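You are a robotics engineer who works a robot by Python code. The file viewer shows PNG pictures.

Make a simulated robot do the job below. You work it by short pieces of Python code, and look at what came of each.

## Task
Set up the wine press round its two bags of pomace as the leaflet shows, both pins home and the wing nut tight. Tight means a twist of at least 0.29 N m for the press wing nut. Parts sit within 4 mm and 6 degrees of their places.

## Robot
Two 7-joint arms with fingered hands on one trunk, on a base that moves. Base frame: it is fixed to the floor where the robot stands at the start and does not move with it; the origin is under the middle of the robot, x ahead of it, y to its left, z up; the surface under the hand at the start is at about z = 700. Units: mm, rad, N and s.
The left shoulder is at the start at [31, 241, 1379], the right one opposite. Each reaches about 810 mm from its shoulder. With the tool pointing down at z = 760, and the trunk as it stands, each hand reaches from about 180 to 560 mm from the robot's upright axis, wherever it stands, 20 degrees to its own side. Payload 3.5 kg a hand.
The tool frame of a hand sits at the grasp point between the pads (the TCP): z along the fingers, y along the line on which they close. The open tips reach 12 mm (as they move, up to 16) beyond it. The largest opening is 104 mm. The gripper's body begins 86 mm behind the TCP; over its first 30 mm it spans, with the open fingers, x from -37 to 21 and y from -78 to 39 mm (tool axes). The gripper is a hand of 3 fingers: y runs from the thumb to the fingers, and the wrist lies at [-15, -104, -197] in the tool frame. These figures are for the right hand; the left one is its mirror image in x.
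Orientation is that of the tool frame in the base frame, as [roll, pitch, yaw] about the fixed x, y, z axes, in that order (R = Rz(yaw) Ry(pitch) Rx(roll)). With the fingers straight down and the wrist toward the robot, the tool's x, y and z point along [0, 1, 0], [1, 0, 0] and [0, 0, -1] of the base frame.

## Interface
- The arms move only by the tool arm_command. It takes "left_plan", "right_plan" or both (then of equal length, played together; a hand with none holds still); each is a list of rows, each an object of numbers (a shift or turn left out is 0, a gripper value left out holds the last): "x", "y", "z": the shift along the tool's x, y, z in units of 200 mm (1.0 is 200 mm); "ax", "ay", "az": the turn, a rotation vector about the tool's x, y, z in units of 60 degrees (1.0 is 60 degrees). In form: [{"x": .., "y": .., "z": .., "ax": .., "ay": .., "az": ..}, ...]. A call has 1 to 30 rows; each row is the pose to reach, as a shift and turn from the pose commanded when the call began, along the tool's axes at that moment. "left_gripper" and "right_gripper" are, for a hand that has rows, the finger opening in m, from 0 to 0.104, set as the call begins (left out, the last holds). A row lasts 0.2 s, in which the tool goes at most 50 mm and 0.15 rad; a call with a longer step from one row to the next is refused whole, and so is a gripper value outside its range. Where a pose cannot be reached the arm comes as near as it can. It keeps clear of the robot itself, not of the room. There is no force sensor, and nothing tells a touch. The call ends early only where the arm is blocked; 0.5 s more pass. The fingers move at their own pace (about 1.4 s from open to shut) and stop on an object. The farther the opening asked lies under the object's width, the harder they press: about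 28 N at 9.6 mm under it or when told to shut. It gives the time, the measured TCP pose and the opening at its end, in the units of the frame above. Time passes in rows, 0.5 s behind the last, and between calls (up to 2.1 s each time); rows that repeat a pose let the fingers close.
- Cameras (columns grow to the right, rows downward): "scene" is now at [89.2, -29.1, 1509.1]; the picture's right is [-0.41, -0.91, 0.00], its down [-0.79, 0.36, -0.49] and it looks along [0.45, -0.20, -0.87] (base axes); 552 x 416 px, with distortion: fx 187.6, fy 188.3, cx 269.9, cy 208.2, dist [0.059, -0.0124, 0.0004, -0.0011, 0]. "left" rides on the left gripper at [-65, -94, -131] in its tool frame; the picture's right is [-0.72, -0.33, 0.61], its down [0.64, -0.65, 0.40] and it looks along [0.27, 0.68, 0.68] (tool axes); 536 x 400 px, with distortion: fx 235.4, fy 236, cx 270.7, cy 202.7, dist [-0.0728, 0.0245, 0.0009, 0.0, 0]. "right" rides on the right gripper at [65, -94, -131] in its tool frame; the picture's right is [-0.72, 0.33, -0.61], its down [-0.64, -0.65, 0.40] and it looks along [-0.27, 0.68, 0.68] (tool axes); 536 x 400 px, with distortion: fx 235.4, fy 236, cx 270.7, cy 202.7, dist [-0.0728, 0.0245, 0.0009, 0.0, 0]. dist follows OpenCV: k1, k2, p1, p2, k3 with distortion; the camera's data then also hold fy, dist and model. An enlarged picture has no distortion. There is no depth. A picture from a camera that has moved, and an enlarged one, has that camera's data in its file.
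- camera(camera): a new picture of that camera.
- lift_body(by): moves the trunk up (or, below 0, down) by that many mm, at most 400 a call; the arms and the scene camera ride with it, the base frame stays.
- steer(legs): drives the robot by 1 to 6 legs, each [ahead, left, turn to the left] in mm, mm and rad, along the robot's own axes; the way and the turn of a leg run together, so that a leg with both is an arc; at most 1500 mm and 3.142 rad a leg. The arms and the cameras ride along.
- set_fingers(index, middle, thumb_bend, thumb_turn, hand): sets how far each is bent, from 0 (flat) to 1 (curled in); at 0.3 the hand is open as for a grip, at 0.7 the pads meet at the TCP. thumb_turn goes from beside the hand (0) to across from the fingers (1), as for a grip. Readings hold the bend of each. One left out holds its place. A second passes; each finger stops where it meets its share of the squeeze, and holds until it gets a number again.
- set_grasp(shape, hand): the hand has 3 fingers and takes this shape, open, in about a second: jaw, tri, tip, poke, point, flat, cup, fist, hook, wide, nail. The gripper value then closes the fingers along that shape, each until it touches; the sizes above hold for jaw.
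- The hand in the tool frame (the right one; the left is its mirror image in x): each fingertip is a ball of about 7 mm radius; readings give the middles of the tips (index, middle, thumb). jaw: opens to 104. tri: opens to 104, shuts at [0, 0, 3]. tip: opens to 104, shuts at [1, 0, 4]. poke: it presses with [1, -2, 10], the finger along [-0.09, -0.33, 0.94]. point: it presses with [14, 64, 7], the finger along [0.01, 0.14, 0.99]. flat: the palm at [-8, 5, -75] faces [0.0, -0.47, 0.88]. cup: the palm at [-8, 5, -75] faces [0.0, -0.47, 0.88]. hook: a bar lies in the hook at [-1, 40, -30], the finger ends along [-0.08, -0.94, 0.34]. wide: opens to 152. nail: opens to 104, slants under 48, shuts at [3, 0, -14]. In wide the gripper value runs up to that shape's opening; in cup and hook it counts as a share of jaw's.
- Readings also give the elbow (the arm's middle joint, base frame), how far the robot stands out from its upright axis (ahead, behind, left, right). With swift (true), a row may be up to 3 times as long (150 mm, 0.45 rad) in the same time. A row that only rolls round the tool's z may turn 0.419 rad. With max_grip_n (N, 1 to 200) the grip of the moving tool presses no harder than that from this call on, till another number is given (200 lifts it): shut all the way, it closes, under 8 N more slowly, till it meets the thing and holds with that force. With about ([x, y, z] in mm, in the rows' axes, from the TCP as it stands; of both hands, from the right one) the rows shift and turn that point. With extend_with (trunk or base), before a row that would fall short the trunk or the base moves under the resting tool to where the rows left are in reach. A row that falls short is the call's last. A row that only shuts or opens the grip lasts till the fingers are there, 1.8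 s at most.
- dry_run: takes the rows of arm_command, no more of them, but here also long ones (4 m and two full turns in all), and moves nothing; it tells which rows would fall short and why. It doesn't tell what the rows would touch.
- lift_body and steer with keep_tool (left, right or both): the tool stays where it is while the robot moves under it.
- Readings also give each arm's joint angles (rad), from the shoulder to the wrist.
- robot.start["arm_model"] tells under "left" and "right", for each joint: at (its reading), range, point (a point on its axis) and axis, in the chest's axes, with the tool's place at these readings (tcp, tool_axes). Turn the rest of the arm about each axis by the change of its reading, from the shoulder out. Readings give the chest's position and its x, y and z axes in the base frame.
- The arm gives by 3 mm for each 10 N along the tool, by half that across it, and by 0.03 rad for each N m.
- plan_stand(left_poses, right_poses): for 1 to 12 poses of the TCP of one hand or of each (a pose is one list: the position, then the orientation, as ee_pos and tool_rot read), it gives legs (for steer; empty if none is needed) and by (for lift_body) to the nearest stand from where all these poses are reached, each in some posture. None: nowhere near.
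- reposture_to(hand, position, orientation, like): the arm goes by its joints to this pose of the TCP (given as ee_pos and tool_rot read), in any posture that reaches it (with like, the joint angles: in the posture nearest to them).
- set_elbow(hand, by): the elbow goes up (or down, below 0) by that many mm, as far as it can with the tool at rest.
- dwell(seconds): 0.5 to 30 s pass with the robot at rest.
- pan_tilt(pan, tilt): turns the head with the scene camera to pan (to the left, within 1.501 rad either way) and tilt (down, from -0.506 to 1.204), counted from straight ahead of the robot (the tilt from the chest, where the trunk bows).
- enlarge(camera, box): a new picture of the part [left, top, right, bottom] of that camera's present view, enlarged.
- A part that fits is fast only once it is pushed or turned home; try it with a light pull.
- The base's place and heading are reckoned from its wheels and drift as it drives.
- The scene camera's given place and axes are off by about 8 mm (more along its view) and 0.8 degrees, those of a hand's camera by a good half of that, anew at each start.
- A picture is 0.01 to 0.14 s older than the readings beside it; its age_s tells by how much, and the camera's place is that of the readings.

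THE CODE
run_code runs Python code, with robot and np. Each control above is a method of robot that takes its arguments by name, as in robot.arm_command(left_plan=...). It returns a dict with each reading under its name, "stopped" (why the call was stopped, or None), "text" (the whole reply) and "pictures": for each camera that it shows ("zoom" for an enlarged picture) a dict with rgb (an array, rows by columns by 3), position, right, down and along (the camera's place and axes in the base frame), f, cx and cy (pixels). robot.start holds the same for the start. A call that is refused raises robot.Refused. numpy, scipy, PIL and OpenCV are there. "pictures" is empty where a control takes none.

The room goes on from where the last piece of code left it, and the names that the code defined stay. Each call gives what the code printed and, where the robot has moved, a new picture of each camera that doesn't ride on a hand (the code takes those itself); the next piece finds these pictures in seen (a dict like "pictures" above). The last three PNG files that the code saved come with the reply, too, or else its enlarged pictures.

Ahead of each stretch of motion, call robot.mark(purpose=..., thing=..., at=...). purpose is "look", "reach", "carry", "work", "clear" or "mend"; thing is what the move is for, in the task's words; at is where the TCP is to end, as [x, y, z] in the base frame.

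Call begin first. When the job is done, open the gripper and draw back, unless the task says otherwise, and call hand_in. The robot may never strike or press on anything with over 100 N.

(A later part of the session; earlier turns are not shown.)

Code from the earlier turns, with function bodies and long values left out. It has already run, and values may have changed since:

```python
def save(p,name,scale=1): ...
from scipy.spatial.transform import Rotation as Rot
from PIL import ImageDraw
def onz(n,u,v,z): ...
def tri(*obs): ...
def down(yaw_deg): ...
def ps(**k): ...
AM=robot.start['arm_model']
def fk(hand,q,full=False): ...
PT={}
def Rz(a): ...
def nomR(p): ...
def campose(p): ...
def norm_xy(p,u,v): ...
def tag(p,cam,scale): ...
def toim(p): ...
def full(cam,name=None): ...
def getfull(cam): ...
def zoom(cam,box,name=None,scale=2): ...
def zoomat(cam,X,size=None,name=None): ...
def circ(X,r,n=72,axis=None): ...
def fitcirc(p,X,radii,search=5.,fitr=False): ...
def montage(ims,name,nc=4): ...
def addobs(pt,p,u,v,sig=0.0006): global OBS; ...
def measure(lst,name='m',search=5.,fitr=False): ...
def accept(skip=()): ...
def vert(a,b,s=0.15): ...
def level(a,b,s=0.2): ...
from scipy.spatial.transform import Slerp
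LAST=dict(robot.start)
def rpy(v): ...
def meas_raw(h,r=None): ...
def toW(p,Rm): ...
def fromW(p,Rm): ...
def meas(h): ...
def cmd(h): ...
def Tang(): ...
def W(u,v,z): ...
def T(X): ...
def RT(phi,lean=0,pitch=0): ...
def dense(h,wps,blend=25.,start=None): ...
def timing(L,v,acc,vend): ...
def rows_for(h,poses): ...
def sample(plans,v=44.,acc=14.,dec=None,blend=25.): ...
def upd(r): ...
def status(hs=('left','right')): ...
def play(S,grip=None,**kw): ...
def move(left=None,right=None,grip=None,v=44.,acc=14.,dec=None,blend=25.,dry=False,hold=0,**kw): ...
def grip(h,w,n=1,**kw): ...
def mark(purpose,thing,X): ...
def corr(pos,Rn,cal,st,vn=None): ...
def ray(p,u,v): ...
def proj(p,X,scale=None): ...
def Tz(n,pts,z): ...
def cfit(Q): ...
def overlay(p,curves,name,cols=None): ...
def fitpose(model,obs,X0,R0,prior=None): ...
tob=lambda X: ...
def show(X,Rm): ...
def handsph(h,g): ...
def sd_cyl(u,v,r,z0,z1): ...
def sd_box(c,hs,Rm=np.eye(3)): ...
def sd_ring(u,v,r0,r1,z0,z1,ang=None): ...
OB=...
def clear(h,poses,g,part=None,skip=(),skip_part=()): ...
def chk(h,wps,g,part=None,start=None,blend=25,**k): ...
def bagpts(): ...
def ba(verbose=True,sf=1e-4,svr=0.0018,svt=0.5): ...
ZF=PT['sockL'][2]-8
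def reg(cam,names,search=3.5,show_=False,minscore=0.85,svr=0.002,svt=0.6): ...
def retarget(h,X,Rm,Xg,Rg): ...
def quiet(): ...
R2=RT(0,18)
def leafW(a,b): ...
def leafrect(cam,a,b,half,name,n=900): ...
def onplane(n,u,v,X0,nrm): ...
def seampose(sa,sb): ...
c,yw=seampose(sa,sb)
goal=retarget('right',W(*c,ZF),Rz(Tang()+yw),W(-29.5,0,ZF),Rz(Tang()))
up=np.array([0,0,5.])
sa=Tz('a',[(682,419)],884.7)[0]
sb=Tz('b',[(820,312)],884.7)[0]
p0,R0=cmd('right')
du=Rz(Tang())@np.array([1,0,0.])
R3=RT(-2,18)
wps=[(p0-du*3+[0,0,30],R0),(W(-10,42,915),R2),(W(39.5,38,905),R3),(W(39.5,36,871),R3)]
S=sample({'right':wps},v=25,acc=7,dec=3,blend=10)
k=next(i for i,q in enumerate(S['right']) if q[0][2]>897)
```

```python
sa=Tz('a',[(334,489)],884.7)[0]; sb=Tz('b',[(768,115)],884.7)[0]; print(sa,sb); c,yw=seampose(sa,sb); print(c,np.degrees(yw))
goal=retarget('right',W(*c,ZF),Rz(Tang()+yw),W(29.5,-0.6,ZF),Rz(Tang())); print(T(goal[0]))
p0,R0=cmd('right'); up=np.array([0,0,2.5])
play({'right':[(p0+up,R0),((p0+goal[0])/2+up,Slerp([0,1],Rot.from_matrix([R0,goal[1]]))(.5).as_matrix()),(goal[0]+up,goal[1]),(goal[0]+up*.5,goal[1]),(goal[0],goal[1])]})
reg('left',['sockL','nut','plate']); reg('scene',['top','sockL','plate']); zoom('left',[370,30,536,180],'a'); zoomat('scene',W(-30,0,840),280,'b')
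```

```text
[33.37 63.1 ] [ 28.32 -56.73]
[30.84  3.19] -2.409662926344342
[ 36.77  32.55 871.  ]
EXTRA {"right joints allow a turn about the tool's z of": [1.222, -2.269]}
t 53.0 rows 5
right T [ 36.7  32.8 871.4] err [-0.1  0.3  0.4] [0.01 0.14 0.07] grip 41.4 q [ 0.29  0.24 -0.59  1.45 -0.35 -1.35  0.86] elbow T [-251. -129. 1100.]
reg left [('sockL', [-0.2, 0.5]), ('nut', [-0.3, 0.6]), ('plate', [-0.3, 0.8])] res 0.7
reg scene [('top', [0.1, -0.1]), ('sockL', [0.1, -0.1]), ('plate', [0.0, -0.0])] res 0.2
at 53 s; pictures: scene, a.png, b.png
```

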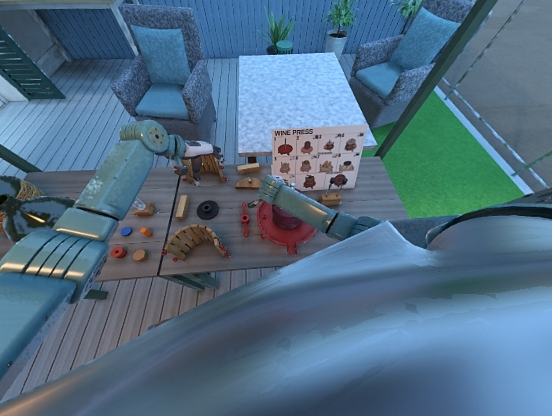

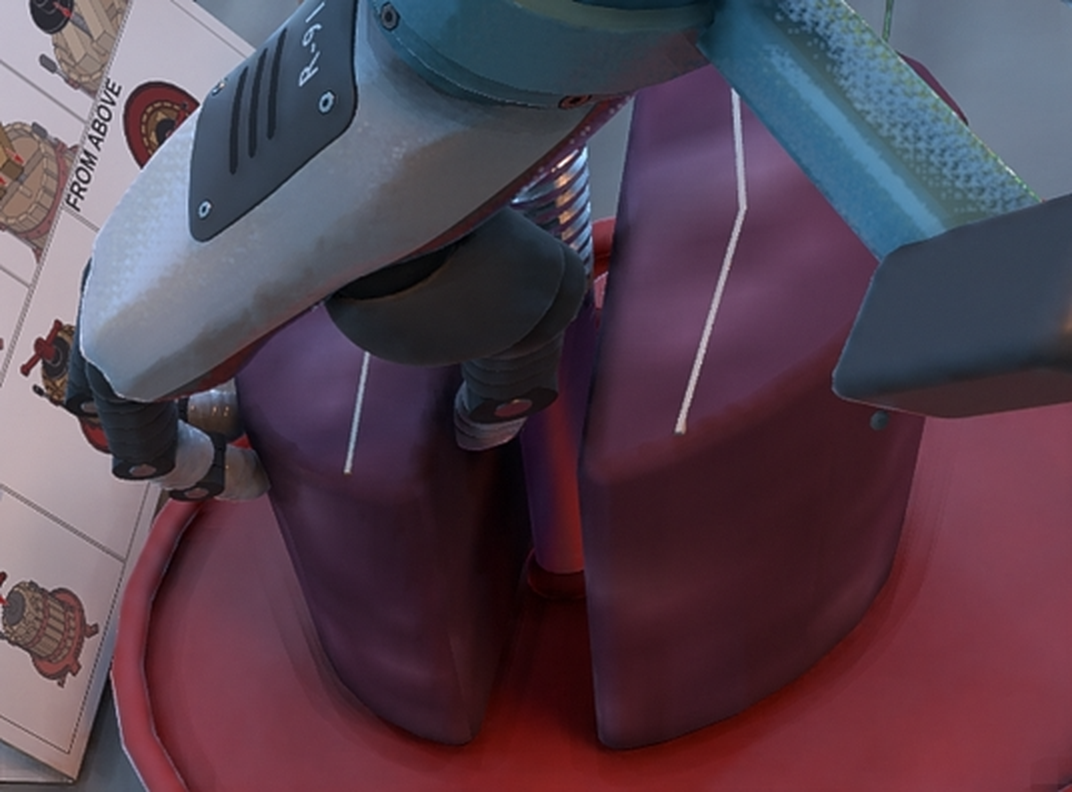

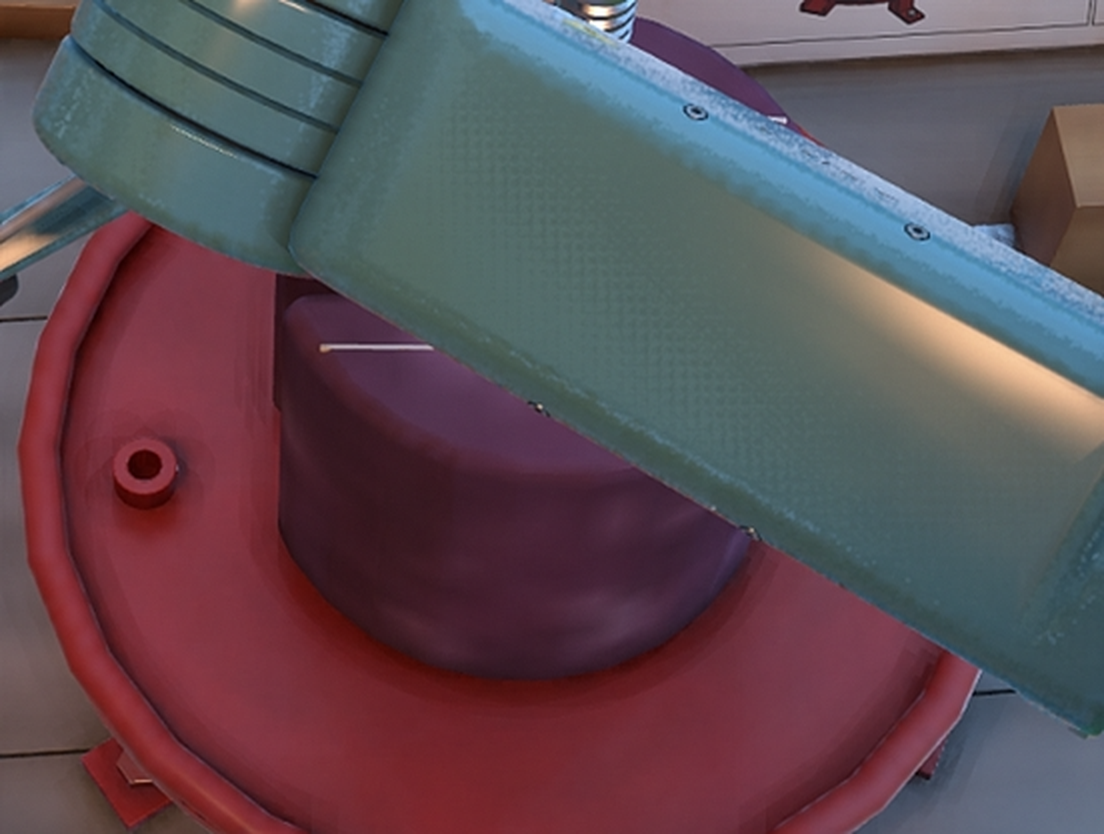

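```python
sa=Tz('a',[(347,472)],884.7)[0]; sb=Tz('b',[(786,120)],884.7)[0]; print(sa,sb,seampose(sa,sb))
RNG=np.array(AM['left']['range']); Z0={h:fk(h,np.zeros(7)) for h in ('left','right')}
def Ry(a): return Rot.from_rotvec([0,a,0]).as_matrix()
def ikall(h,p,Rm,chest,nps=72):
    """p,Rm in world; chest=(pos,R). returns list of (margin,psi,q,elbow,wrist)"""
    sg=1 if h=='left' else -1; cp,cR=chest; p=cR.T@(p-cp); Rm=cR.T@Rm
    S=np.array([20,240.5*sg,0.]); W0=S+[0,0,-580.]; p0,R0=Z0[h]; Rtot=Rm@R0.T; Wc=p-Rtot@(p0-W0)
    a=np.array([28.7,0,-301.6]); b=np.array([-28.7,0,-278.4]); d=np.linalg.norm(Wc-S)
    qs=np.linspace(0.2,2.513,300); ds=np.array([np.hypot(a[0]+b[0]*np.cos(q)-b[2]*np.sin(q),a[2]+b[0]*np.sin(q)+b[2]*np.cos(q)) for q in qs])
    if d>ds[0] or d<ds[-1]: return []
    q4=np.interp(-d,-ds,qs); R4=Ry(-q4); w0=a+R4@b; n=(Wc-S)/d
    Ra=Rot.align_vectors([n,[0,0,-1.]],[w0/np.linalg.norm(w0),a/303],weights=[1e4,1])[0]
    out=[]; ps=np.linspace(-np.pi,np.pi,nps,endpoint=False); Rs=Rot.from_rotvec(np.outer(ps,n))*Ra
    E1=Rs.as_euler('YXZ'); Rw=(Rs*Rot.from_matrix(R4)).inv()*Rot.from_matrix(Rtot); E2=Rw.as_euler('ZYZ'); wr=lambda x:(x+np.pi)%(2*np.pi)-np.pi
    for i,psi in enumerate(ps):
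        for e1 in (E1[i],np.array([E1[i,0]+np.pi,np.pi-E1[i,1],E1[i,2]+np.pi])):
            for e2 in (E2[i],np.array([E2[i,0]+np.pi,-E2[i,1],E2[i,2]+np.pi])):
                q=wr(np.array([-e1[0],sg*e1[1],sg*e1[2],q4,sg*e2[0],-e2[1],sg*e2[2]])); m=np.minimum(q-RNG[:,0],RNG[:,1]-q).min()
                if m>0: out.append((m,np.degrees(psi),q,cR@(S+Rs[i].apply(a))+cp,cR@Wc+cp))
    return out
def chest_now():
    return toW(np.array(LAST['chest position'],float),np.array(LAST['chest axes'],float).T)
def chest_at(u,v,hd,z): 
    Rb=Rz(Tang()+np.radians(hd)); return W(u,v,z)+Rb@[10,0,0],Rb@Ry(0.03)
o=ikall('right',*meas('right'),chest_now()); qn=np.array(LAST['right_joint angles']); b=min(o,key=lambda s:np.abs(s[2]-qn).sum()); print(b[1:3],qn)
KP={'L h1 pick':('left',W(338,396,845),RT(0)),'L h1 lift':('left',W(300,380,900),RT(0)),'L rear high':('left',W(100,0,1040),RT(0)),'L rear':('left',W(86,0,905),RT(0)),
'L h2 pick180':('left',W(-66,368,845),RT(180)),'L h2 up180':('left',W(-66,368,930),RT(180)),'L h2 pick0':('left',W(-66,368,845),RT(0)),'L front0':('left',W(-86,0,905),RT(0)),'L front0 out':('left',W(-125,0,940),RT(0)),'L front180':('left',W(-86,0,905),RT(180)),
'R pin1':('right',W(86,-192,885),RT(0)),'R pin2':('right',W(82,-241,885),RT(0)),'R pinL high':('right',W(0,104,1090),RT(0)),'R pinL':('right',W(0,104,945),RT(0)),'R pinR':('right',W(0,-104,945),RT(0)),
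'L board1':('left',W(229,168,730),RT(0)),'R board2':('right',W(-90,-365,730),RT(0)),'L block far':('left',W(315,150,718),RT(0)),'L block near':('left',W(90,480,718),RT(-90)),'L plate':('left',W(88,376,720),RT(0)),'L nut':('left',W(18,194,720),RT(-90)),'L nut top':('left',W(0,0,1010),RT(-90))}
def survey(ch,keys=None):
    for k,(h,p,Rm) in KP.items():
        if keys and not any(s in k for s in keys): continue
        o=ikall(h,p,Rm,ch,36)
        if not o: print('  ',k,'--'); continue
        b=max(o,key=lambda s:min(s[0],.35)-abs(s[1]-(-30 if h=='right' else 30)*0)/1000); print('  ',k,'n',len(o),'m',round(b[0],2),'psi',round(b[1]),b[2],'elb',T(b[3]).round())
for st in [(-370,170,-15,1230),(-370,220,-20,1150)]:
    print(st); survey(chest_at(*st))
quiet()
```

```text
[31.57 58.25] [ 26.32 -61.07] (array([28.95, -1.41]), np.float64(-0.0440017819678437))
(np.float64(-24.999999999999996), array([ 0.28,  0.22, -0.56,  1.46, -0.37, -1.35,  0.83])) [ 0.29  0.24 -0.59  1.45 -0.35 -1.35  0.86]
(-370, 170, -15, 1230)
   L h1 pick n 53 m 0.61 psi 0 [ 0.79  0.21  0.2   0.91  0.03 -1.05 -0.03] elb [ -46.  403. 1036.]
   L h1 lift n 51 m 0.57 psi 0 [ 0.68  0.17  0.2   1.33  0.01 -1.35  0.  ] elb [ -70.  396. 1010.]
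   L rear high n 29 m 0.42 psi 100 [ 1.71  0.02 -1.68  1.47  1.06 -1.58  1.74] elb [   5.  294. 1260.]
   L rear n 28 m 0.36 psi 70 [ 1.16 -0.   -1.46  1.42  0.47 -1.65  1.61] elb [ -22.  295. 1104.]
   L h2 pick180 n 16 m 0.45 psi 90 [ 0.97  1.04 -1.45  1.96  1.71 -1.56 -2.  ] elb [ -75.  594. 1128.]
   L h2 up180 n 18 m 0.37 psi 90 [ 1.22  1.12 -1.49  2.11  1.91 -1.64 -1.9 ] elb [ -70.  607. 1173.]
   L h2 pick0 --
   L front0 n 14 m 0.17 psi 90 [ 1.37 -0.2  -1.84  1.78 -2.33  1.84 -0.87] elb [ -30.  238. 1155.]
   L front0 out n 6 m 0.09 psi 100 [ 1.56 -0.31 -1.86  1.86  1.04 -1.82  2.45] elb [ -40.  209. 1210.]
   L front180 n 24 m 0.28 psi 70 [ 1.2  -0.13 -1.43  1.12  1.77 -1.61 -1.65] elb [ -32.  260. 1117.]
   R pin1 n 28 m 0.44 psi 0 [ 0.46  0.04  0.07  1.66  0.21 -1.48 -0.29] elb [-259. -122.  968.]
   R pin2 n 33 m 0.49 psi 0 [ 0.5   0.09  0.17  1.58  0.27 -1.47 -0.39] elb [-255. -144.  975.]
   R pinL high n 26 m 0.34 psi -90 [ 1.68  0.23 -1.44  2.08  1.06 -1.66  1.53] elb [-126. -188. 1257.]
   R pinL n 32 m 0.41 psi -80 [ 1.29  0.25 -1.6   2.06  0.61 -1.59  1.52] elb [-140. -189. 1137.]
   R pinR n 30 m 0.31 psi -30 [ 0.39  0.41 -0.39  2.2   0.4  -1.7   0.36] elb [-311. -208.  976.]
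   L board1 n 30 m 0.35 psi 10 [ 0.59 -0.05 -0.34  0.91 -0.27 -0.93  0.72] elb [-109.  324.  988.]
   R board2 n 50 m 0.56 psi 0 [ 0.19  0.16  0.69  1.4   0.56 -1.26 -1.03] elb [-354. -151.  941.]
   L block far --
   L block near n 52 m 0.37 psi 20 [ 0.27  0.44  0.38  1.05  0.92 -1.64 -1.85] elb [-156.  504.  975.]
   L plate n 18 m 0.37 psi 0 [-0.12 -0.03  0.24  1.79 -0.01 -0.99  0.03] elb [-296.  397.  927.]
   L nut n 33 m 0.4 psi 0 [ 0.09 -0.   -0.04  1.57  0.62 -1.44 -1.3 ] elb [-234.  380.  930.]
   L nut top n 27 m 0.34 psi 30 [ 0.85  0.   -0.73  1.76  0.86 -1.66 -0.18] elb [ -57.  316. 1039.]
(-370, 220, -20, 1150)
   L h1 pick n 51 m 0.61 psi 0 [ 0.77  0.21  0.21  1.24 -0.02 -1.36  0.05] elb [-31. 426. 951.]
   L h1 lift n 48 m 0.4 psi 0 [ 0.74  0.18  0.19  1.52 -0.05 -1.61  0.07] elb [-37. 417. 944.]
   L rear high n 24 m 0.33 psi 100 [ 1.83 -0.05 -1.58  1.28  1.16 -1.67  1.63] elb [  -1.  294. 1219.]
   L rear n 26 m 0.35 psi 90 [ 1.51 -0.05 -1.62  1.36  0.86 -1.64  1.76] elb [   6.  293. 1121.]
   L h2 pick180 n 18 m 0.36 psi 90 [ 1.22  1.09 -1.52  2.15  1.91 -1.54 -1.77] elb [ -27.  621. 1090.]
   L h2 up180 n 20 m 0.29 psi 90 [ 1.52  1.12 -1.56  2.22  2.15 -1.62 -1.69] elb [ -24.  626. 1137.]
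   L h2 pick0 --
   L front0 n 10 m 0.14 psi 100 [ 1.63 -0.27 -1.74  1.69  1.1  -1.82  2.28] elb [ -30.  239. 1153.]
   L front0 out n 6 m 0.06 psi 100 [ 1.69 -0.34 -1.66  1.72  1.19 -1.91  2.35] elb [ -45.  223. 1172.]
   L front180 n 22 m 0.23 psi 80 [ 1.43 -0.17 -1.47  1.04  2.01 -1.6  -1.57] elb [ -15.  263. 1102.]
   R pin1 n 32 m 0.37 psi 0 [ 0.71  0.06  0.07  1.56  0.26 -1.64 -0.34] elb [-233. -107.  933.]
   R pin2 n 38 m 0.4 psi 0 [ 0.76  0.13  0.14  1.45  0.32 -1.61 -0.43] elb [-232. -132.  945.]
   R pinL high n 22 m 0.37 psi -90 [ 1.82  0.3  -1.31  1.99  1.27 -1.64  1.32] elb [-175. -174. 1221.]
   R pinL n 30 m 0.39 psi -80 [ 1.42  0.32 -1.42  2.11  0.83 -1.61  1.35] elb [-173. -179. 1100.]
   R pinR n 31 m 0.37 psi -50 [ 0.82  0.67 -0.61  2.11  0.81 -1.64  0.54] elb [-304. -246.  993.]
   L board1 n 29 m 0.37 psi 10 [ 0.59 -0.03 -0.34  1.2  -0.26 -1.24  0.72] elb [-95. 355. 908.]
   R board2 n 52 m 0.56 psi 0 [ 0.37  0.27  0.6   1.38  0.55 -1.44 -0.96] elb [-345. -147.  888.]
   L block far --
   L block near n 40 m 0.42 psi 40 [ 0.02  0.62  0.27  1.53  1.25 -1.59 -1.42] elb [-174.  599.  909.]
   L plate n 15 m 0.38 psi 0 [-0.14 -0.02  0.16  2.1  -0.11 -1.29  0.18] elb [-283.  442.  847.]
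   L nut n 29 m 0.39 psi 0 [ 0.11 -0.01 -0.09  1.84  0.57 -1.6  -1.02] elb [-213.  413.  851.]
   L nut top n 25 m 0.34 psi 40 [ 1.13 -0.   -0.78  1.66  1.   -1.66  0.01] elb [  -5.  321. 1031.]
at 53 s; pictures: q.png
```

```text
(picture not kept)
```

```python
def dry(h,poses):
    r=robot.dry_run(**{h+'_plan':rows_for(h,poses)}); return r['text']
def Rbase(yaw,lean=0,pitch=0): return RT(yaw-np.degrees(Tang()),lean,pitch)
for z in (700,):
    poses=[(np.array([380,150,900.]),Rbase(-45)),(np.array([300,0,z+60.]),Rbase(-90))]+[(np.array([x,0,z*1.]),Rbase(-90,0)) for x in range(260,20,-20)]
    print(dry('left',poses))
quiet()
```

```text
left hand would fall short: row 9, 10, 11, 12, 13, 14 (row 9: the arm would meet the robot's body; short by 4.0 mm and 0.0 rad; no clear posture reaches the last pose from here; it does with the base -100.0 mm ahead and 0.0 to the left and the trunk moved by -150.0; with extend_with the robot looks for a place from which the rows are in reach)
left fingertips at the last pose, as now bent (base frame): [[35.0, -57.0, 698.0], [52.0, -58.0, 697.0], [41.0, 60.0, 699.0]]
at 53 s; pictures: scene, q.png
```

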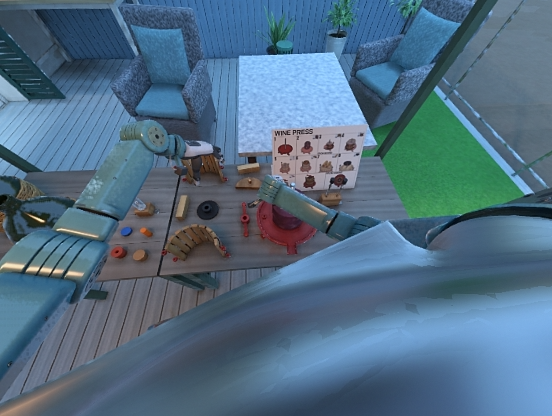

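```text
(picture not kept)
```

```python
import re
for z in (640,700,780,860,940,1020):
    poses=[(np.array([380,150,900.]),Rbase(-45)),(np.array([300,0,z+30.]),Rbase(-90,25))]+[(np.array([x,0,z*1.]),Rbase(-90,35)) for x in range(200,-1,-10)]
    t=dry('left',poses); m=re.search(r'row (\d+): ([^;]*);([^;]*)',t); print(z,(200-10*(int(m.group(1))-3),m.group(2),m.group(3)) if m else t[:60])
quiet()
```

```text
640 (210, 'the arm is stretched', ' short by 76.0 mm and 0.244 rad')
700 (210, 'the arm is stretched', ' short by 30.0 mm and 0.105 rad')
780 (90, "the arm would meet the robot's body", ' short by 9.0 mm and 0.0 rad')
860 (70, "the arm would meet the robot's body", ' short by 11.0 mm and 0.0 rad')
940 (50, "the arm would meet the robot's body", ' short by 8.0 mm and 0.0 rad')
1020 (110, "the arm would meet the robot's body", ' short by 8.0 mm and 0.0 rad')
at 53 s; pictures: scene, q.png
```

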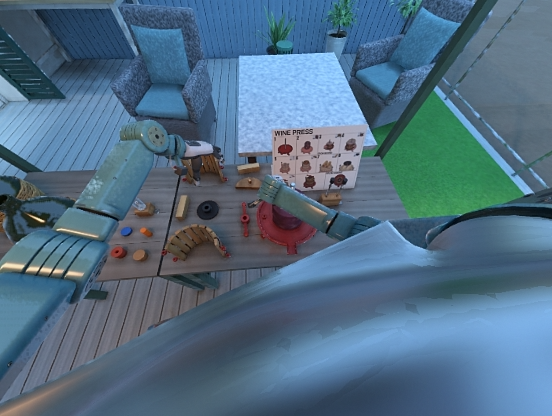

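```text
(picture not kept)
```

```python
def marg(keys,ch,psmax=100):
    m=9
    for k in keys:
        h,p,Rm=KP[k]; o=[s for s in ikall(h,p,Rm,ch,24) if -20<=s[1]*(1 if h=='left' else -1)<=psmax and s[2][5]<0.3]
        m=min(m,max([s[0] for s in o],default=0))
    return m
G={'h1':['L h1 pick'],'rear':['L rear high','L rear'],'h2p':['L h2 pick180','L h2 up180'],'front':['L front0','L front0 out'],'pins':['R pin2','R pinL high','R pinR'],'b1':['L board1'],'b2':['R board2'],'blk':['L block far']}
for v in (60,130,200):
  for hd in (-25,-12,0):
    print(v,hd,' | '.join(g+' '+' '.join('%2d'%(marg(ks,chest_at(-385,v,hd,z))*100) for z in (1100,1230,1380)) for g,ks in G.items()))
quiet()
```

```text
60 -25 h1 114 89  0 | rear 12 25 44 | h2p  3 17 34 | front  0  1 39 | pins  6 10 12 | b1 81 115  0 | b2 58 95 66 | blk 108 55  0
60 -12 h1 77  0  0 | rear 21 35 55 | h2p  2 17 35 | front  0  9 35 | pins 16 29 32 | b1 97 85  0 | b2 40 77 96 | blk 69  0  0
60 0 h1  0  0  0 | rear 31 45 35 | h2p  0 14 32 | front  0 10 36 | pins  5 14 36 | b1 70 39  0 | b2 28 66 101 | blk  0  0  0
130 -25 h1 107 102  0 | rear 11 25 45 | h2p 17 29 45 | front  0  1 25 | pins 28 33 34 | b1 83 102  0 | b2 79 116  0 | blk 98  0  0
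130 -12 h1 88 52  0 | rear 22 36 36 | h2p 14 27 44 | front  0  6 24 | pins 19 30 49 | b1 85 64  0 | b2 60 96 63 | blk 29  0  0
130 0 h1  0  0  0 | rear 18 21  6 | h2p  8 23 39 | front  0  8 23 | pins  7 11 37 | b1 49  0  0 | b2 49 77 83 | blk  0  0  0
200 -25 h1 101 106  0 | rear 15 29 39 | h2p 25 31 56 | front  0  4 20 | pins 35 49 50 | b1 79 81  0 | b2 105 100  0 | blk 74  0  0
200 -12 h1 90 56  0 | rear 19 21  0 | h2p 24 37 52 | front  0  4 12 | pins 25 34 42 | b1 63 31  0 | b2 85 123  0 | blk  0  0  0
200 0 h1  0  0  0 | rear  0  0  0 | h2p 16 30 46 | front  0  0  0 | pins 11 16 23 | b1 22  0  0 | b2 74 87  0 | blk  0  0  0
at 53 s; pictures: q.png
```

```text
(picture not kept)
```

```python
KP.update({'a':('left',W(-66,368,940),RT(0)),'b':('left',W(-125,0,935),RT(180)),'c':('left',W(100,300,950),RT(-90)),'d':('left',W(-100,180,950),RT(-150)),'e':('left',W(60,200,1050),RT(0))})
G={'h2p0':['L h2 pick0','a'],'rear':['L rear high','L rear','e'],'h1':['L h1 pick'],'mid':['c','d'],'front180':['L front180','b'],'pins':['R pin2','R pinL high','R pinR']}
for v,hd in ((90,-20),(120,-22),(120,-15),(150,-20)):
    print(v,hd,' | '.join(g+' '+' '.join('%2d'%(marg(ks,chest_at(-385,v,hd,z))*100) for z in (1200,1260,1320,1380)) for g,ks in G.items()))
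quiet()
```

```text
90 -20 h2p0  0  0  0 15 | rear  6  4  8 17 | h1 91 69  0  0 | mid 21 28 39 53 | front180 61 66 61 56 | pins 27 28 28 29
120 -22 h2p0  0  0  0 11 | rear  8  6 10 18 | h1 101 82 42  0 | mid 22 28 39 54 | front180 61 60 56 49 | pins 34 35 35 36
120 -15 h2p0  0  0  0 15 | rear 19 17 21 29 | h1 79 50  0  0 | mid 34 40 50 65 | front180 47 44 39 30 | pins 30 36 43 46
150 -20 h2p0  0  0  0 11 | rear 17 15 19 27 | h1 98 78 33  0 | mid 30 37 47 62 | front180 48 45 40 31 | pins 37 43 48 47
at 53 s; pictures: q.png
```

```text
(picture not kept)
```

```python
OB['bagF']=sd_box([-42,0,823],[29.5,66,62])
p0,R0=cmd('right'); parkR=(W(55,-225,990),RT(20))
wr_=[(p0+[0,0,45],R0),(W(62,25,1025),RT(5,8)),(W(70,-110,1035),RT(12,0)),parkR]
h2c=(T(PT['h2LU'])+T(PT['h2RU']))/2; h2y=np.degrees(seampose(T(PT['h2LU'])[:2],T(PT['h2RU'])[:2])[1]); print(h2c,h2y)
RH=RT(h2y,0,-12); gH=W(h2c[0]+86,h2c[1]+1.0-1.5,842)
wl_=[(W(-40,350,960),RT(-8,0,-9)),(gH+[0,0,55],RH)]
chk('right',wr_,54,skip=('bagR','bagF')); chk('left',wl_,44)
r=move(left=wl_+[(gH,RH),(gH+[0,0,60],RH),(W(40,280,980),RH)],right=wr_,dry=True)
if 'every row is in reach' in r['text']:
    mark('clear','first bag of pomace',p0+[0,0,45])
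    play({'right':[(p0+du*.5,R0),(p0+du*1,R0)]},{'right':54})
    mark('reach','basket half',gH)
    move(left=wl_,right=wr_,grip={'left':44},acc=10)
    reg('scene',['top','sockL','sockR','plate']); zoomat('scene',W(-10,0,840),280,'b'); full('left','l'); full('right','r')
```

```text
[-151.88  366.56  829.4 ] 0.661205827748796
clear (mm, step of 106, sphere): {('hand', 'spindle'): (11.1, 28, 1)}
clear (mm, step of 67, sphere): {('hand', 'h2'): (24.1, 66, 6)}
15 rows: every row is in reach
left fingertips at the last pose, as now bent (base frame): [[596.0, -34.0, 966.0], [602.0, -18.0, 965.0], [490.0, 10.0, 991.0]]
right fingertips at the last pose, as now bent (base frame): [[412.0, -483.0, 986.0], [420.0, -501.0, 986.0], [357.0, -488.0, 987.0]]
EXTRA {"right joints allow a turn about the tool's z of": [1.222, -2.269]}
t 54.3 rows 2
right T [ 36.9  32.8 871.5] err [-0.9  0.3  0.5] [-0.16  0.09 -0.09] grip 55.1 q [ 0.29  0.24 -0.59  1.45 -0.35 -1.35  0.86] elbow T [-251. -129. 1100.]
EXTRA {"left joints allow a turn about the tool's z of": [1.222, -1.571], "right joints allow a turn about the tool's z of": [3.84, -2.793]}
t 57.6 rows 14
left T [-65.  367.1 899.2] err [0.9 1.1 2.2] [-0.    0.01 -0.31] grip 43.7 q [ 0.54  0.27 -0.78  1.38  0.39 -1.18  0.35] elbow T [-392.  455. 1130.]
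right T [  55.6 -226.   990.7] err [ 0.6 -1.   0.7] [-0.07 -0.31 -0.05] grip 54.2 q [-0.25  0.85  0.3   1.78  0.91 -0.99 -0.04] elbow T [-310. -339. 1185.]
reg scene [('top', [0.2, 0.0]), ('sockL', [0.1, -0.0]), ('sockR', [-0.1, -0.0]), ('plate', [-0.0, 0.1])] res 0.4
at 58 s; pictures: scene, b.png, l.png, r.png
```

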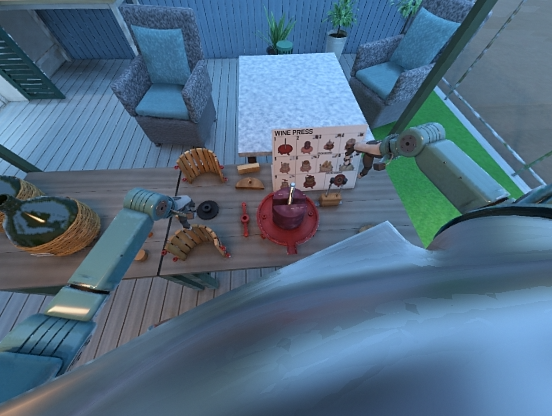

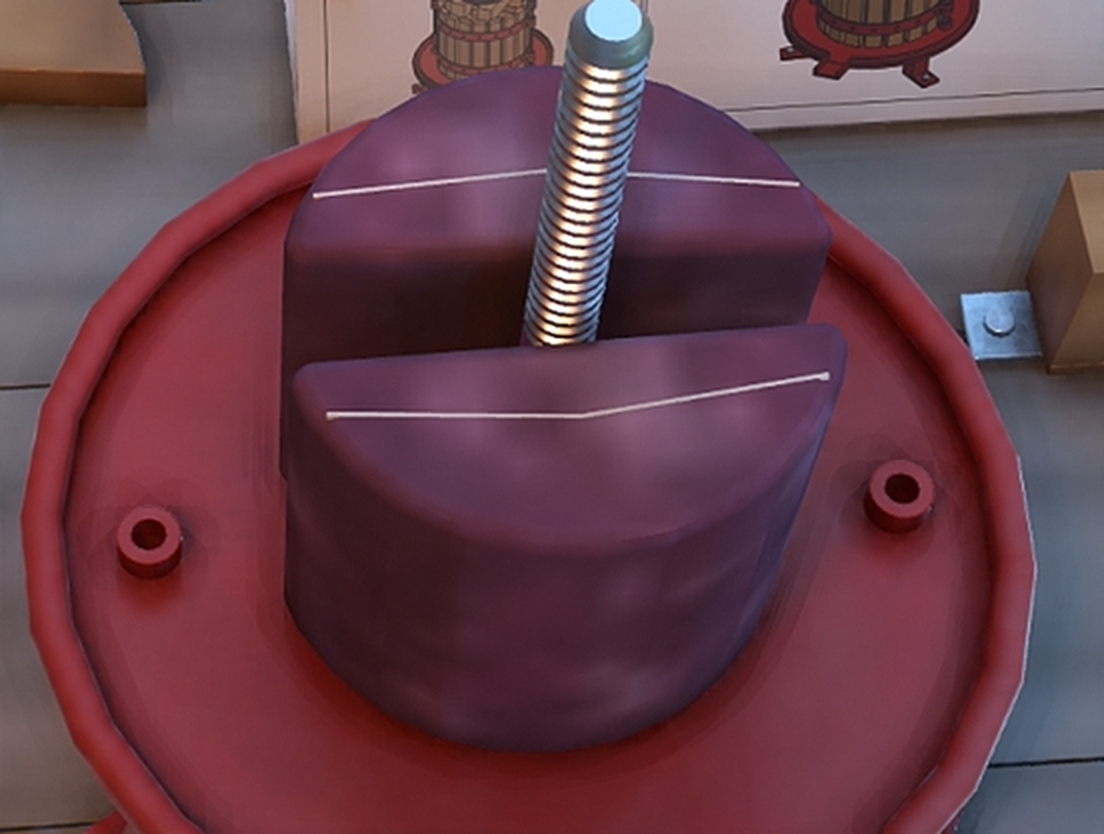

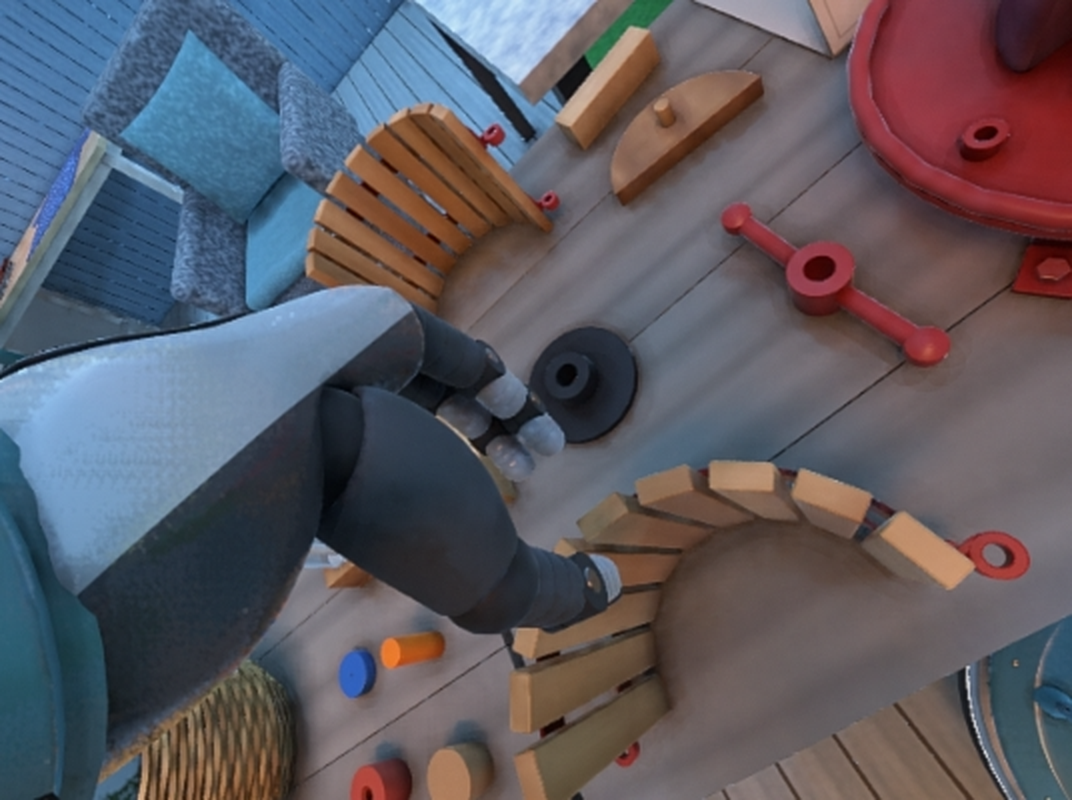

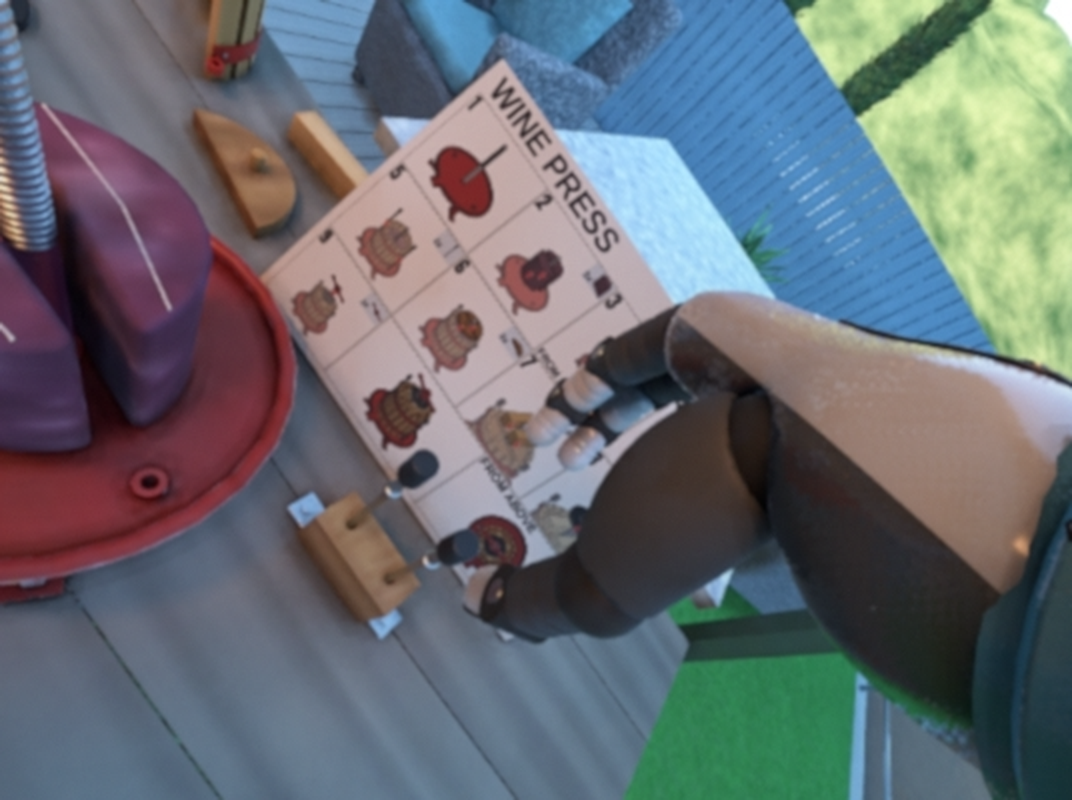

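```python
print('bags',Tz('b',[(315,196),(799,185),(329,416),(828,376)],884.7))
measure([('left',k) for k in ['sockL','nut','plate','knob1','h1RU','h1RL','h2RU']]+[('right','sockR'),('right','knob1'),('right','h1RL')]+[('scene',k) for k in ['sockL','sockR','top','nut','h2RU','h2LU']],search=3.5)
zoom('left',[240,200,440,350],'a'); zoomat('scene',W(-100,367,830),260,'b')
```

```text
bags [[ 31.23  58.26]
 [ 26.29 -61.12]
 [-31.04  59.95]
 [-28.28 -59.31]]
0 left sockL shift mm [0.6 0.7] r [4.67 8.95] score 1.2
1 left nut shift mm [0.4 0.8] r [ 9.45 19.8 ] score 1.18
2 left plate shift mm [0.2 0.7] r [10.1 20.5] score 0.98
3 left knob1 shift mm [0.1 0.2] r [6.7] score 0.91
4 left h1RU shift mm [-0.   0.2] r [3.8 7.9] score 1.53
5 left h1RL shift mm [-0.   0.3] r [3.8 7.9] score 1.5
6 left h2RU shift mm [0.8 1.3] r [3.8 7.9] score 0.91
7 right sockR shift mm [-0.3  0.3] r [4.67 8.95] score 1.08
8 right knob1 shift mm [0.9 0.5] r [6.7] score 0.79
9 right h1RL shift mm [1.1 0.7] r [3.8 7.9] score 1.09
10 scene sockL shift mm [ 0.1 -0. ] r [4.67 8.95] score 1.46
11 scene sockR shift mm [-0.2 -0. ] r [4.67 8.95] score 1.54
12 scene top shift mm [0.1 0. ] r [5.95] score 1.49
13 scene nut shift mm [-0.2 -0. ] r [ 9.45 19.8 ] score 1.39
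14 scene h2RU shift mm [-0.3 -0.1] r [3.8 7.9] score 1.13
15 scene h2LU shift mm [-0.1 -0. ] r [3.8 7.9] score 1.36
at 58 s; pictures: m.png, a.png, b.png
```

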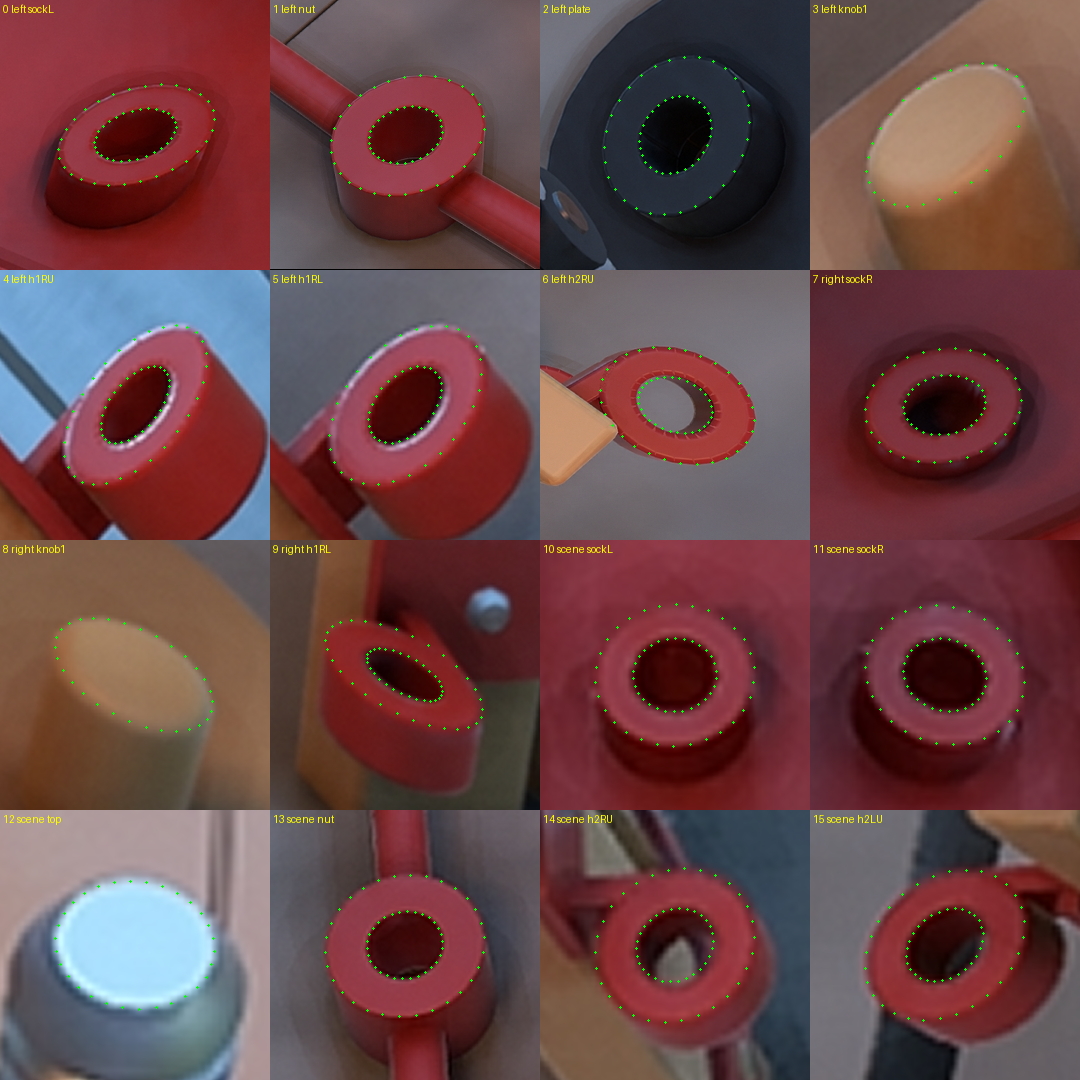

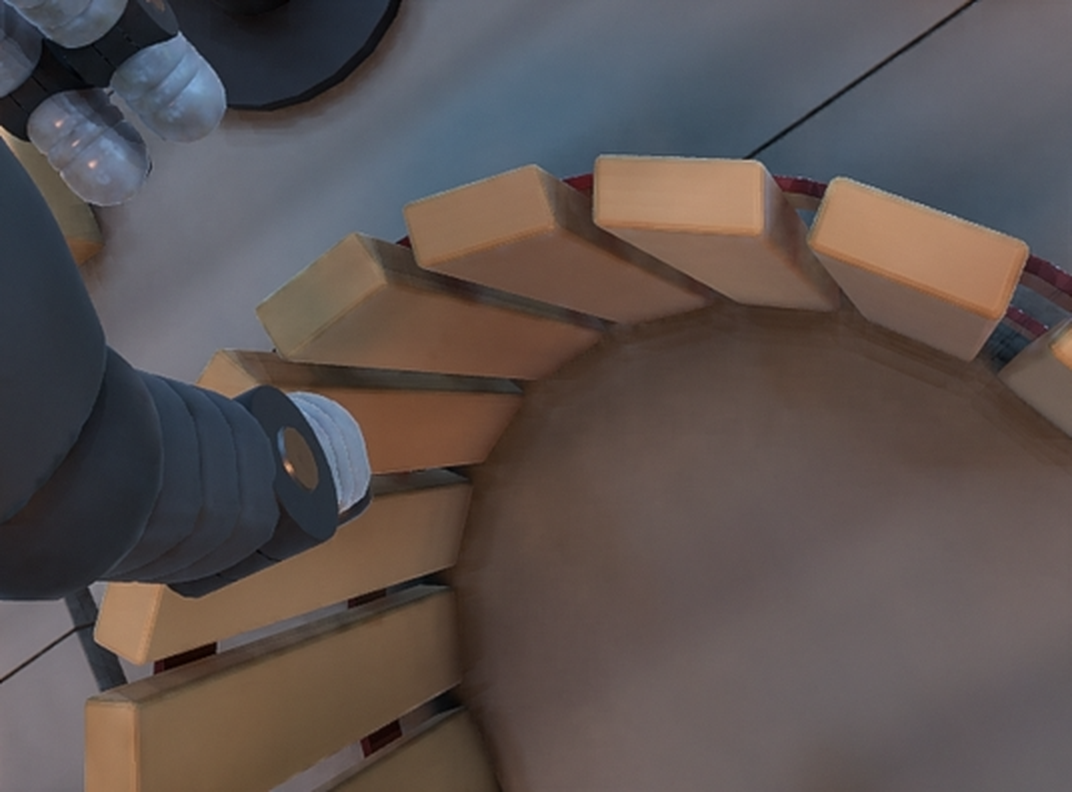

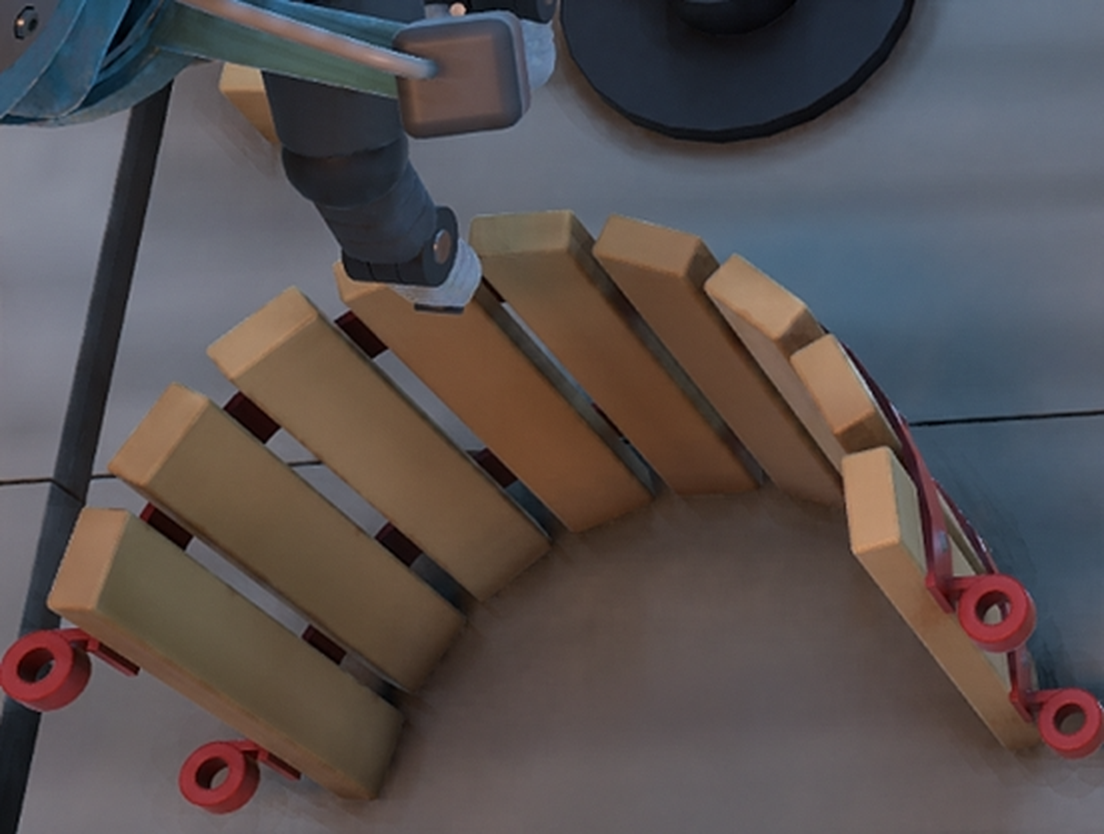

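```python
accept(); ba(['sockL','sockR','h2RU','h2LU','h2RL','h2LL','h1RU','h1LU','nut','plate','knob1'])
h2c=(T(PT['h2LU'])+T(PT['h2RU']))/2; h2y=np.degrees(seampose(T(PT['h2LU'])[:2],T(PT['h2RU'])[:2])[1]); print(h2c,h2y)
for a,b in [((322,296),(522,232)),((478,216),(651,246)),((679,195),(757,296)),((916,248),(832,383))]:
    Y,e=tri(('a',*a),('b',*b)); d=T(Y)-h2c; print(T(Y),e,'r',np.hypot(*d[:2]).round(1),'ang',np.degrees(np.arctan2(d[1],d[0])).round(1))
print(Tz('a',[(595,155),(762,158),(765,234),(594,224)],T(Y)[2]))
for z in (700,702): d=Tz('a',[(740,303),(835,310),(620,324),(470,480),(452,570)],z)-h2c[:2]; print(z,np.hypot(*d.T))
quiet()
```

```text
rms 0.31 cost 17.9 worst []
scene [ 0.19 -0.14 -0.25] [1.93 0.57 0.07] f% -0.0 sd [0.08 0.1  0.12] [1.2  1.26 1.44] 0.01
left [ 0.29  0.38 -0.4 ] [-3.43 -0.6   3.22] f% -0.0 sd [0.1  0.08 0.1 ] [1.07 0.96 1.  ] 0.01
right [-0.01 -0.05  0.29] [-0.16 -1.33  0.76] f% -0.0 sd [0.09 0.09 0.1 ] [0.65 0.8  1.04] 0.01
spindle [ 410.97 -258.87  994.27] ang -19.95
sockL [  0.03 103.99 770.94] [0.6  0.55 1.63]
sockR [   0.03 -103.87  770.99] [0.53 0.48 1.64]
h2RU [-150.73  262.37  825.26] [0.84 0.84 1.56]
h2LU [-153.1   470.22  835.9 ] [1.19 1.25 1.62]
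h2RL [-150.71  262.38  735.52] [0.84 0.85 1.75]
h2LL [-153.09  470.21  745.98] [1.19 1.26 1.79]
h1RU [251.23 291.48 825.27] [1.15 1.05 1.57]
h1LU [251.24 499.33 835.87] [1.4  1.45 1.62]
nut [ 17.52 193.82 732.96] [0.72 0.71 1.71]
plate [ 87.58 375.13 729.33] [1.04 1.14 1.78]
knob1 [228.5  167.32 740.1 ] [0.98 0.84 1.73]
[-151.91  366.3   830.58] 0.6529850831672495
[-67.16 366.04 861.62] [0.2, 0.2] r 84.8 ang -0.2
[-69.97 338.27 855.71] [0.2, 0.2] r 86.6 ang -18.9
[-85.92 311.62 859.36] [0.2, 0.2] r 85.7 ang -39.6
[-108.73  292.61  860.48] [0.2, 0.2] r 85.4 ang -59.6
[[-74.57 317.54]
 [-88.7  299.67]
 [-97.18 306.11]
 [-82.75 323.96]]
700 [81.   81.38 82.32 82.78 82.41]
702 [80.85 81.28 82.06 82.23 81.76]
at 58 s; pictures: q.png
```

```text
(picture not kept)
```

```python
ZF=PT['sockL'][2]-8; ZT=ZF-60.3
gH=W(-66.6,365.5,842)
move(left=[(gH+[0,0,25],RH),(gH,RH)],v=30,acc=10,dec=4)
grip('left',0); print(LAST['left_fingertips'])
# half frame: origin on the floor at the lugs' midpoint, x toward the middle stave, y to its left
HM={'RU':np.array([0,-103.95,PT['h2RU'][2]-ZT]),'RL':np.array([0,-103.95,PT['h2RL'][2]-ZT]),'LU':np.array([0,103.95,PT['h2LU'][2]-ZT]),'LL':np.array([0,103.95,PT['h2LL'][2]-ZT])}; print(HM)
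def halfpts():
    a=np.radians(np.linspace(-88,88,23)); o=np.vstack([np.c_[r*np.cos(a),r*np.sin(a)] for r in (80.5,92)])
    Q=[np.c_[o,np.full(len(o),z)] for z in (0,30,60,90,125,159)]
    for k,c in HM.items(): Q+= [circ(c,8,8),circ(c-[0,0,10],8,8)]
    return np.vstack(Q)
def halfpose(X0,R0,lst,search=4.,name='m',minscore=0.85,prior=None):
    ims=[];obs=[]
    for cam,k in lst:
        Y=R0@HM[k]+X0; p=zoomat(cam,Y)
        if p is None: continue
        global circ
        c0=circ; circ=lambda X,r,n=72,axis=None,c0=c0:c0(X,r,n,R0)
        try: c,rr,sc,im,d=fitcirc(p,Y,[3.8,7.9],search)
        finally: circ=c0
        ImageDraw.Draw(im).text((3,3),f'{cam} {k} {sc:.2f}',fill=(255,255,0)); ims.append(im)
        if sc>minscore: obs.append((p,k,*c))
        else: print('weak',cam,k,round(sc,2))
    montage(ims,name); return fitpose(HM,obs,X0,R0,prior)
H0=(W(*h2c[:2],ZT),Rz(Tang()+np.radians(h2y)))
reg('scene',['top','sockL','sockR','nut'])
Xh,Rh_=halfpose(*H0,[('scene',k) for k in HM]+[('left','RU')]); show(Xh,Rh_)
Gh=meas('left'); gpt=H0[1].T@(Gh[0]-H0[0]); print('TCP in half',gpt)
mark('carry','basket half',W(86,0,902))
move(left=[(gH+[0,0,30],RH)],v=15,acc=5); print(LAST['left_fingertips'])
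zoomat('scene',W(-100,367,830),300,'b'); full('left','l')
```

```text
EXTRA {"left joints allow a turn about the tool's z of": [0.873, -1.222]}
t 59.1 rows 6
left T [-66.7 365.5 842.6] err [-0.1 -0.   0.6] [-0.    0.07 -0.31] grip 43.7 q [ 0.53  0.21 -0.8   1.17  0.37 -1.    0.31] elbow T [-394.  437. 1124.]
EXTRA {"left joints allow a turn about the tool's z of": [0.873, -1.222]}
t 61.0 rows 1
left T [-66.4 365.9 842.8] err [0.2 0.4 0.8] [-0.    0.01 -0.31] grip 4.5 q [ 0.52  0.22 -0.8   1.17  0.36 -1.    0.31] elbow T [-395.  435. 1125.]
[[-8.6, 10.1, 3.9], [11.7, 10.3, 3.9], [-0.6, -10.2, 3.1]]
{'RU': array([   0.  , -103.95,  122.63]), 'RL': array([   0.  , -103.95,   32.88]), 'LU': array([  0.  , 103.95, 133.26]), 'LL': array([  0.  , 103.95,  43.34])}
reg scene [('top', [0.1, -0.0]), ('sockL', [0.1, -0.1]), ('sockR', [-0.1, -0.1]), ('nut', [-0.2, -0.1])] res 0.4
weak left RU 0.58
fit rms 0.03
part T [-151.9  366.4  702.4] rpy [-0.1  0.   0.7]
TCP in half [ 85.51  -1.4  140.16]
EXTRA {"left joints allow a turn about the tool's z of": [1.047, -1.396]}
t 62.5 rows 5
left T [-65.5 366.1 874.1] err [1.1 0.6 2.1] [ 0.   -0.16 -0.37] grip 4.8 q [ 0.53  0.25 -0.78  1.3   0.37 -1.1   0.33] elbow T [-395.  446. 1126.]
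[[-1.0, 10.6, 2.7], [10.7, 9.4, 3.5], [-0.6, -10.2, 3.1]]
at 63 s; pictures: scene, m.png, b.png, l.png
```

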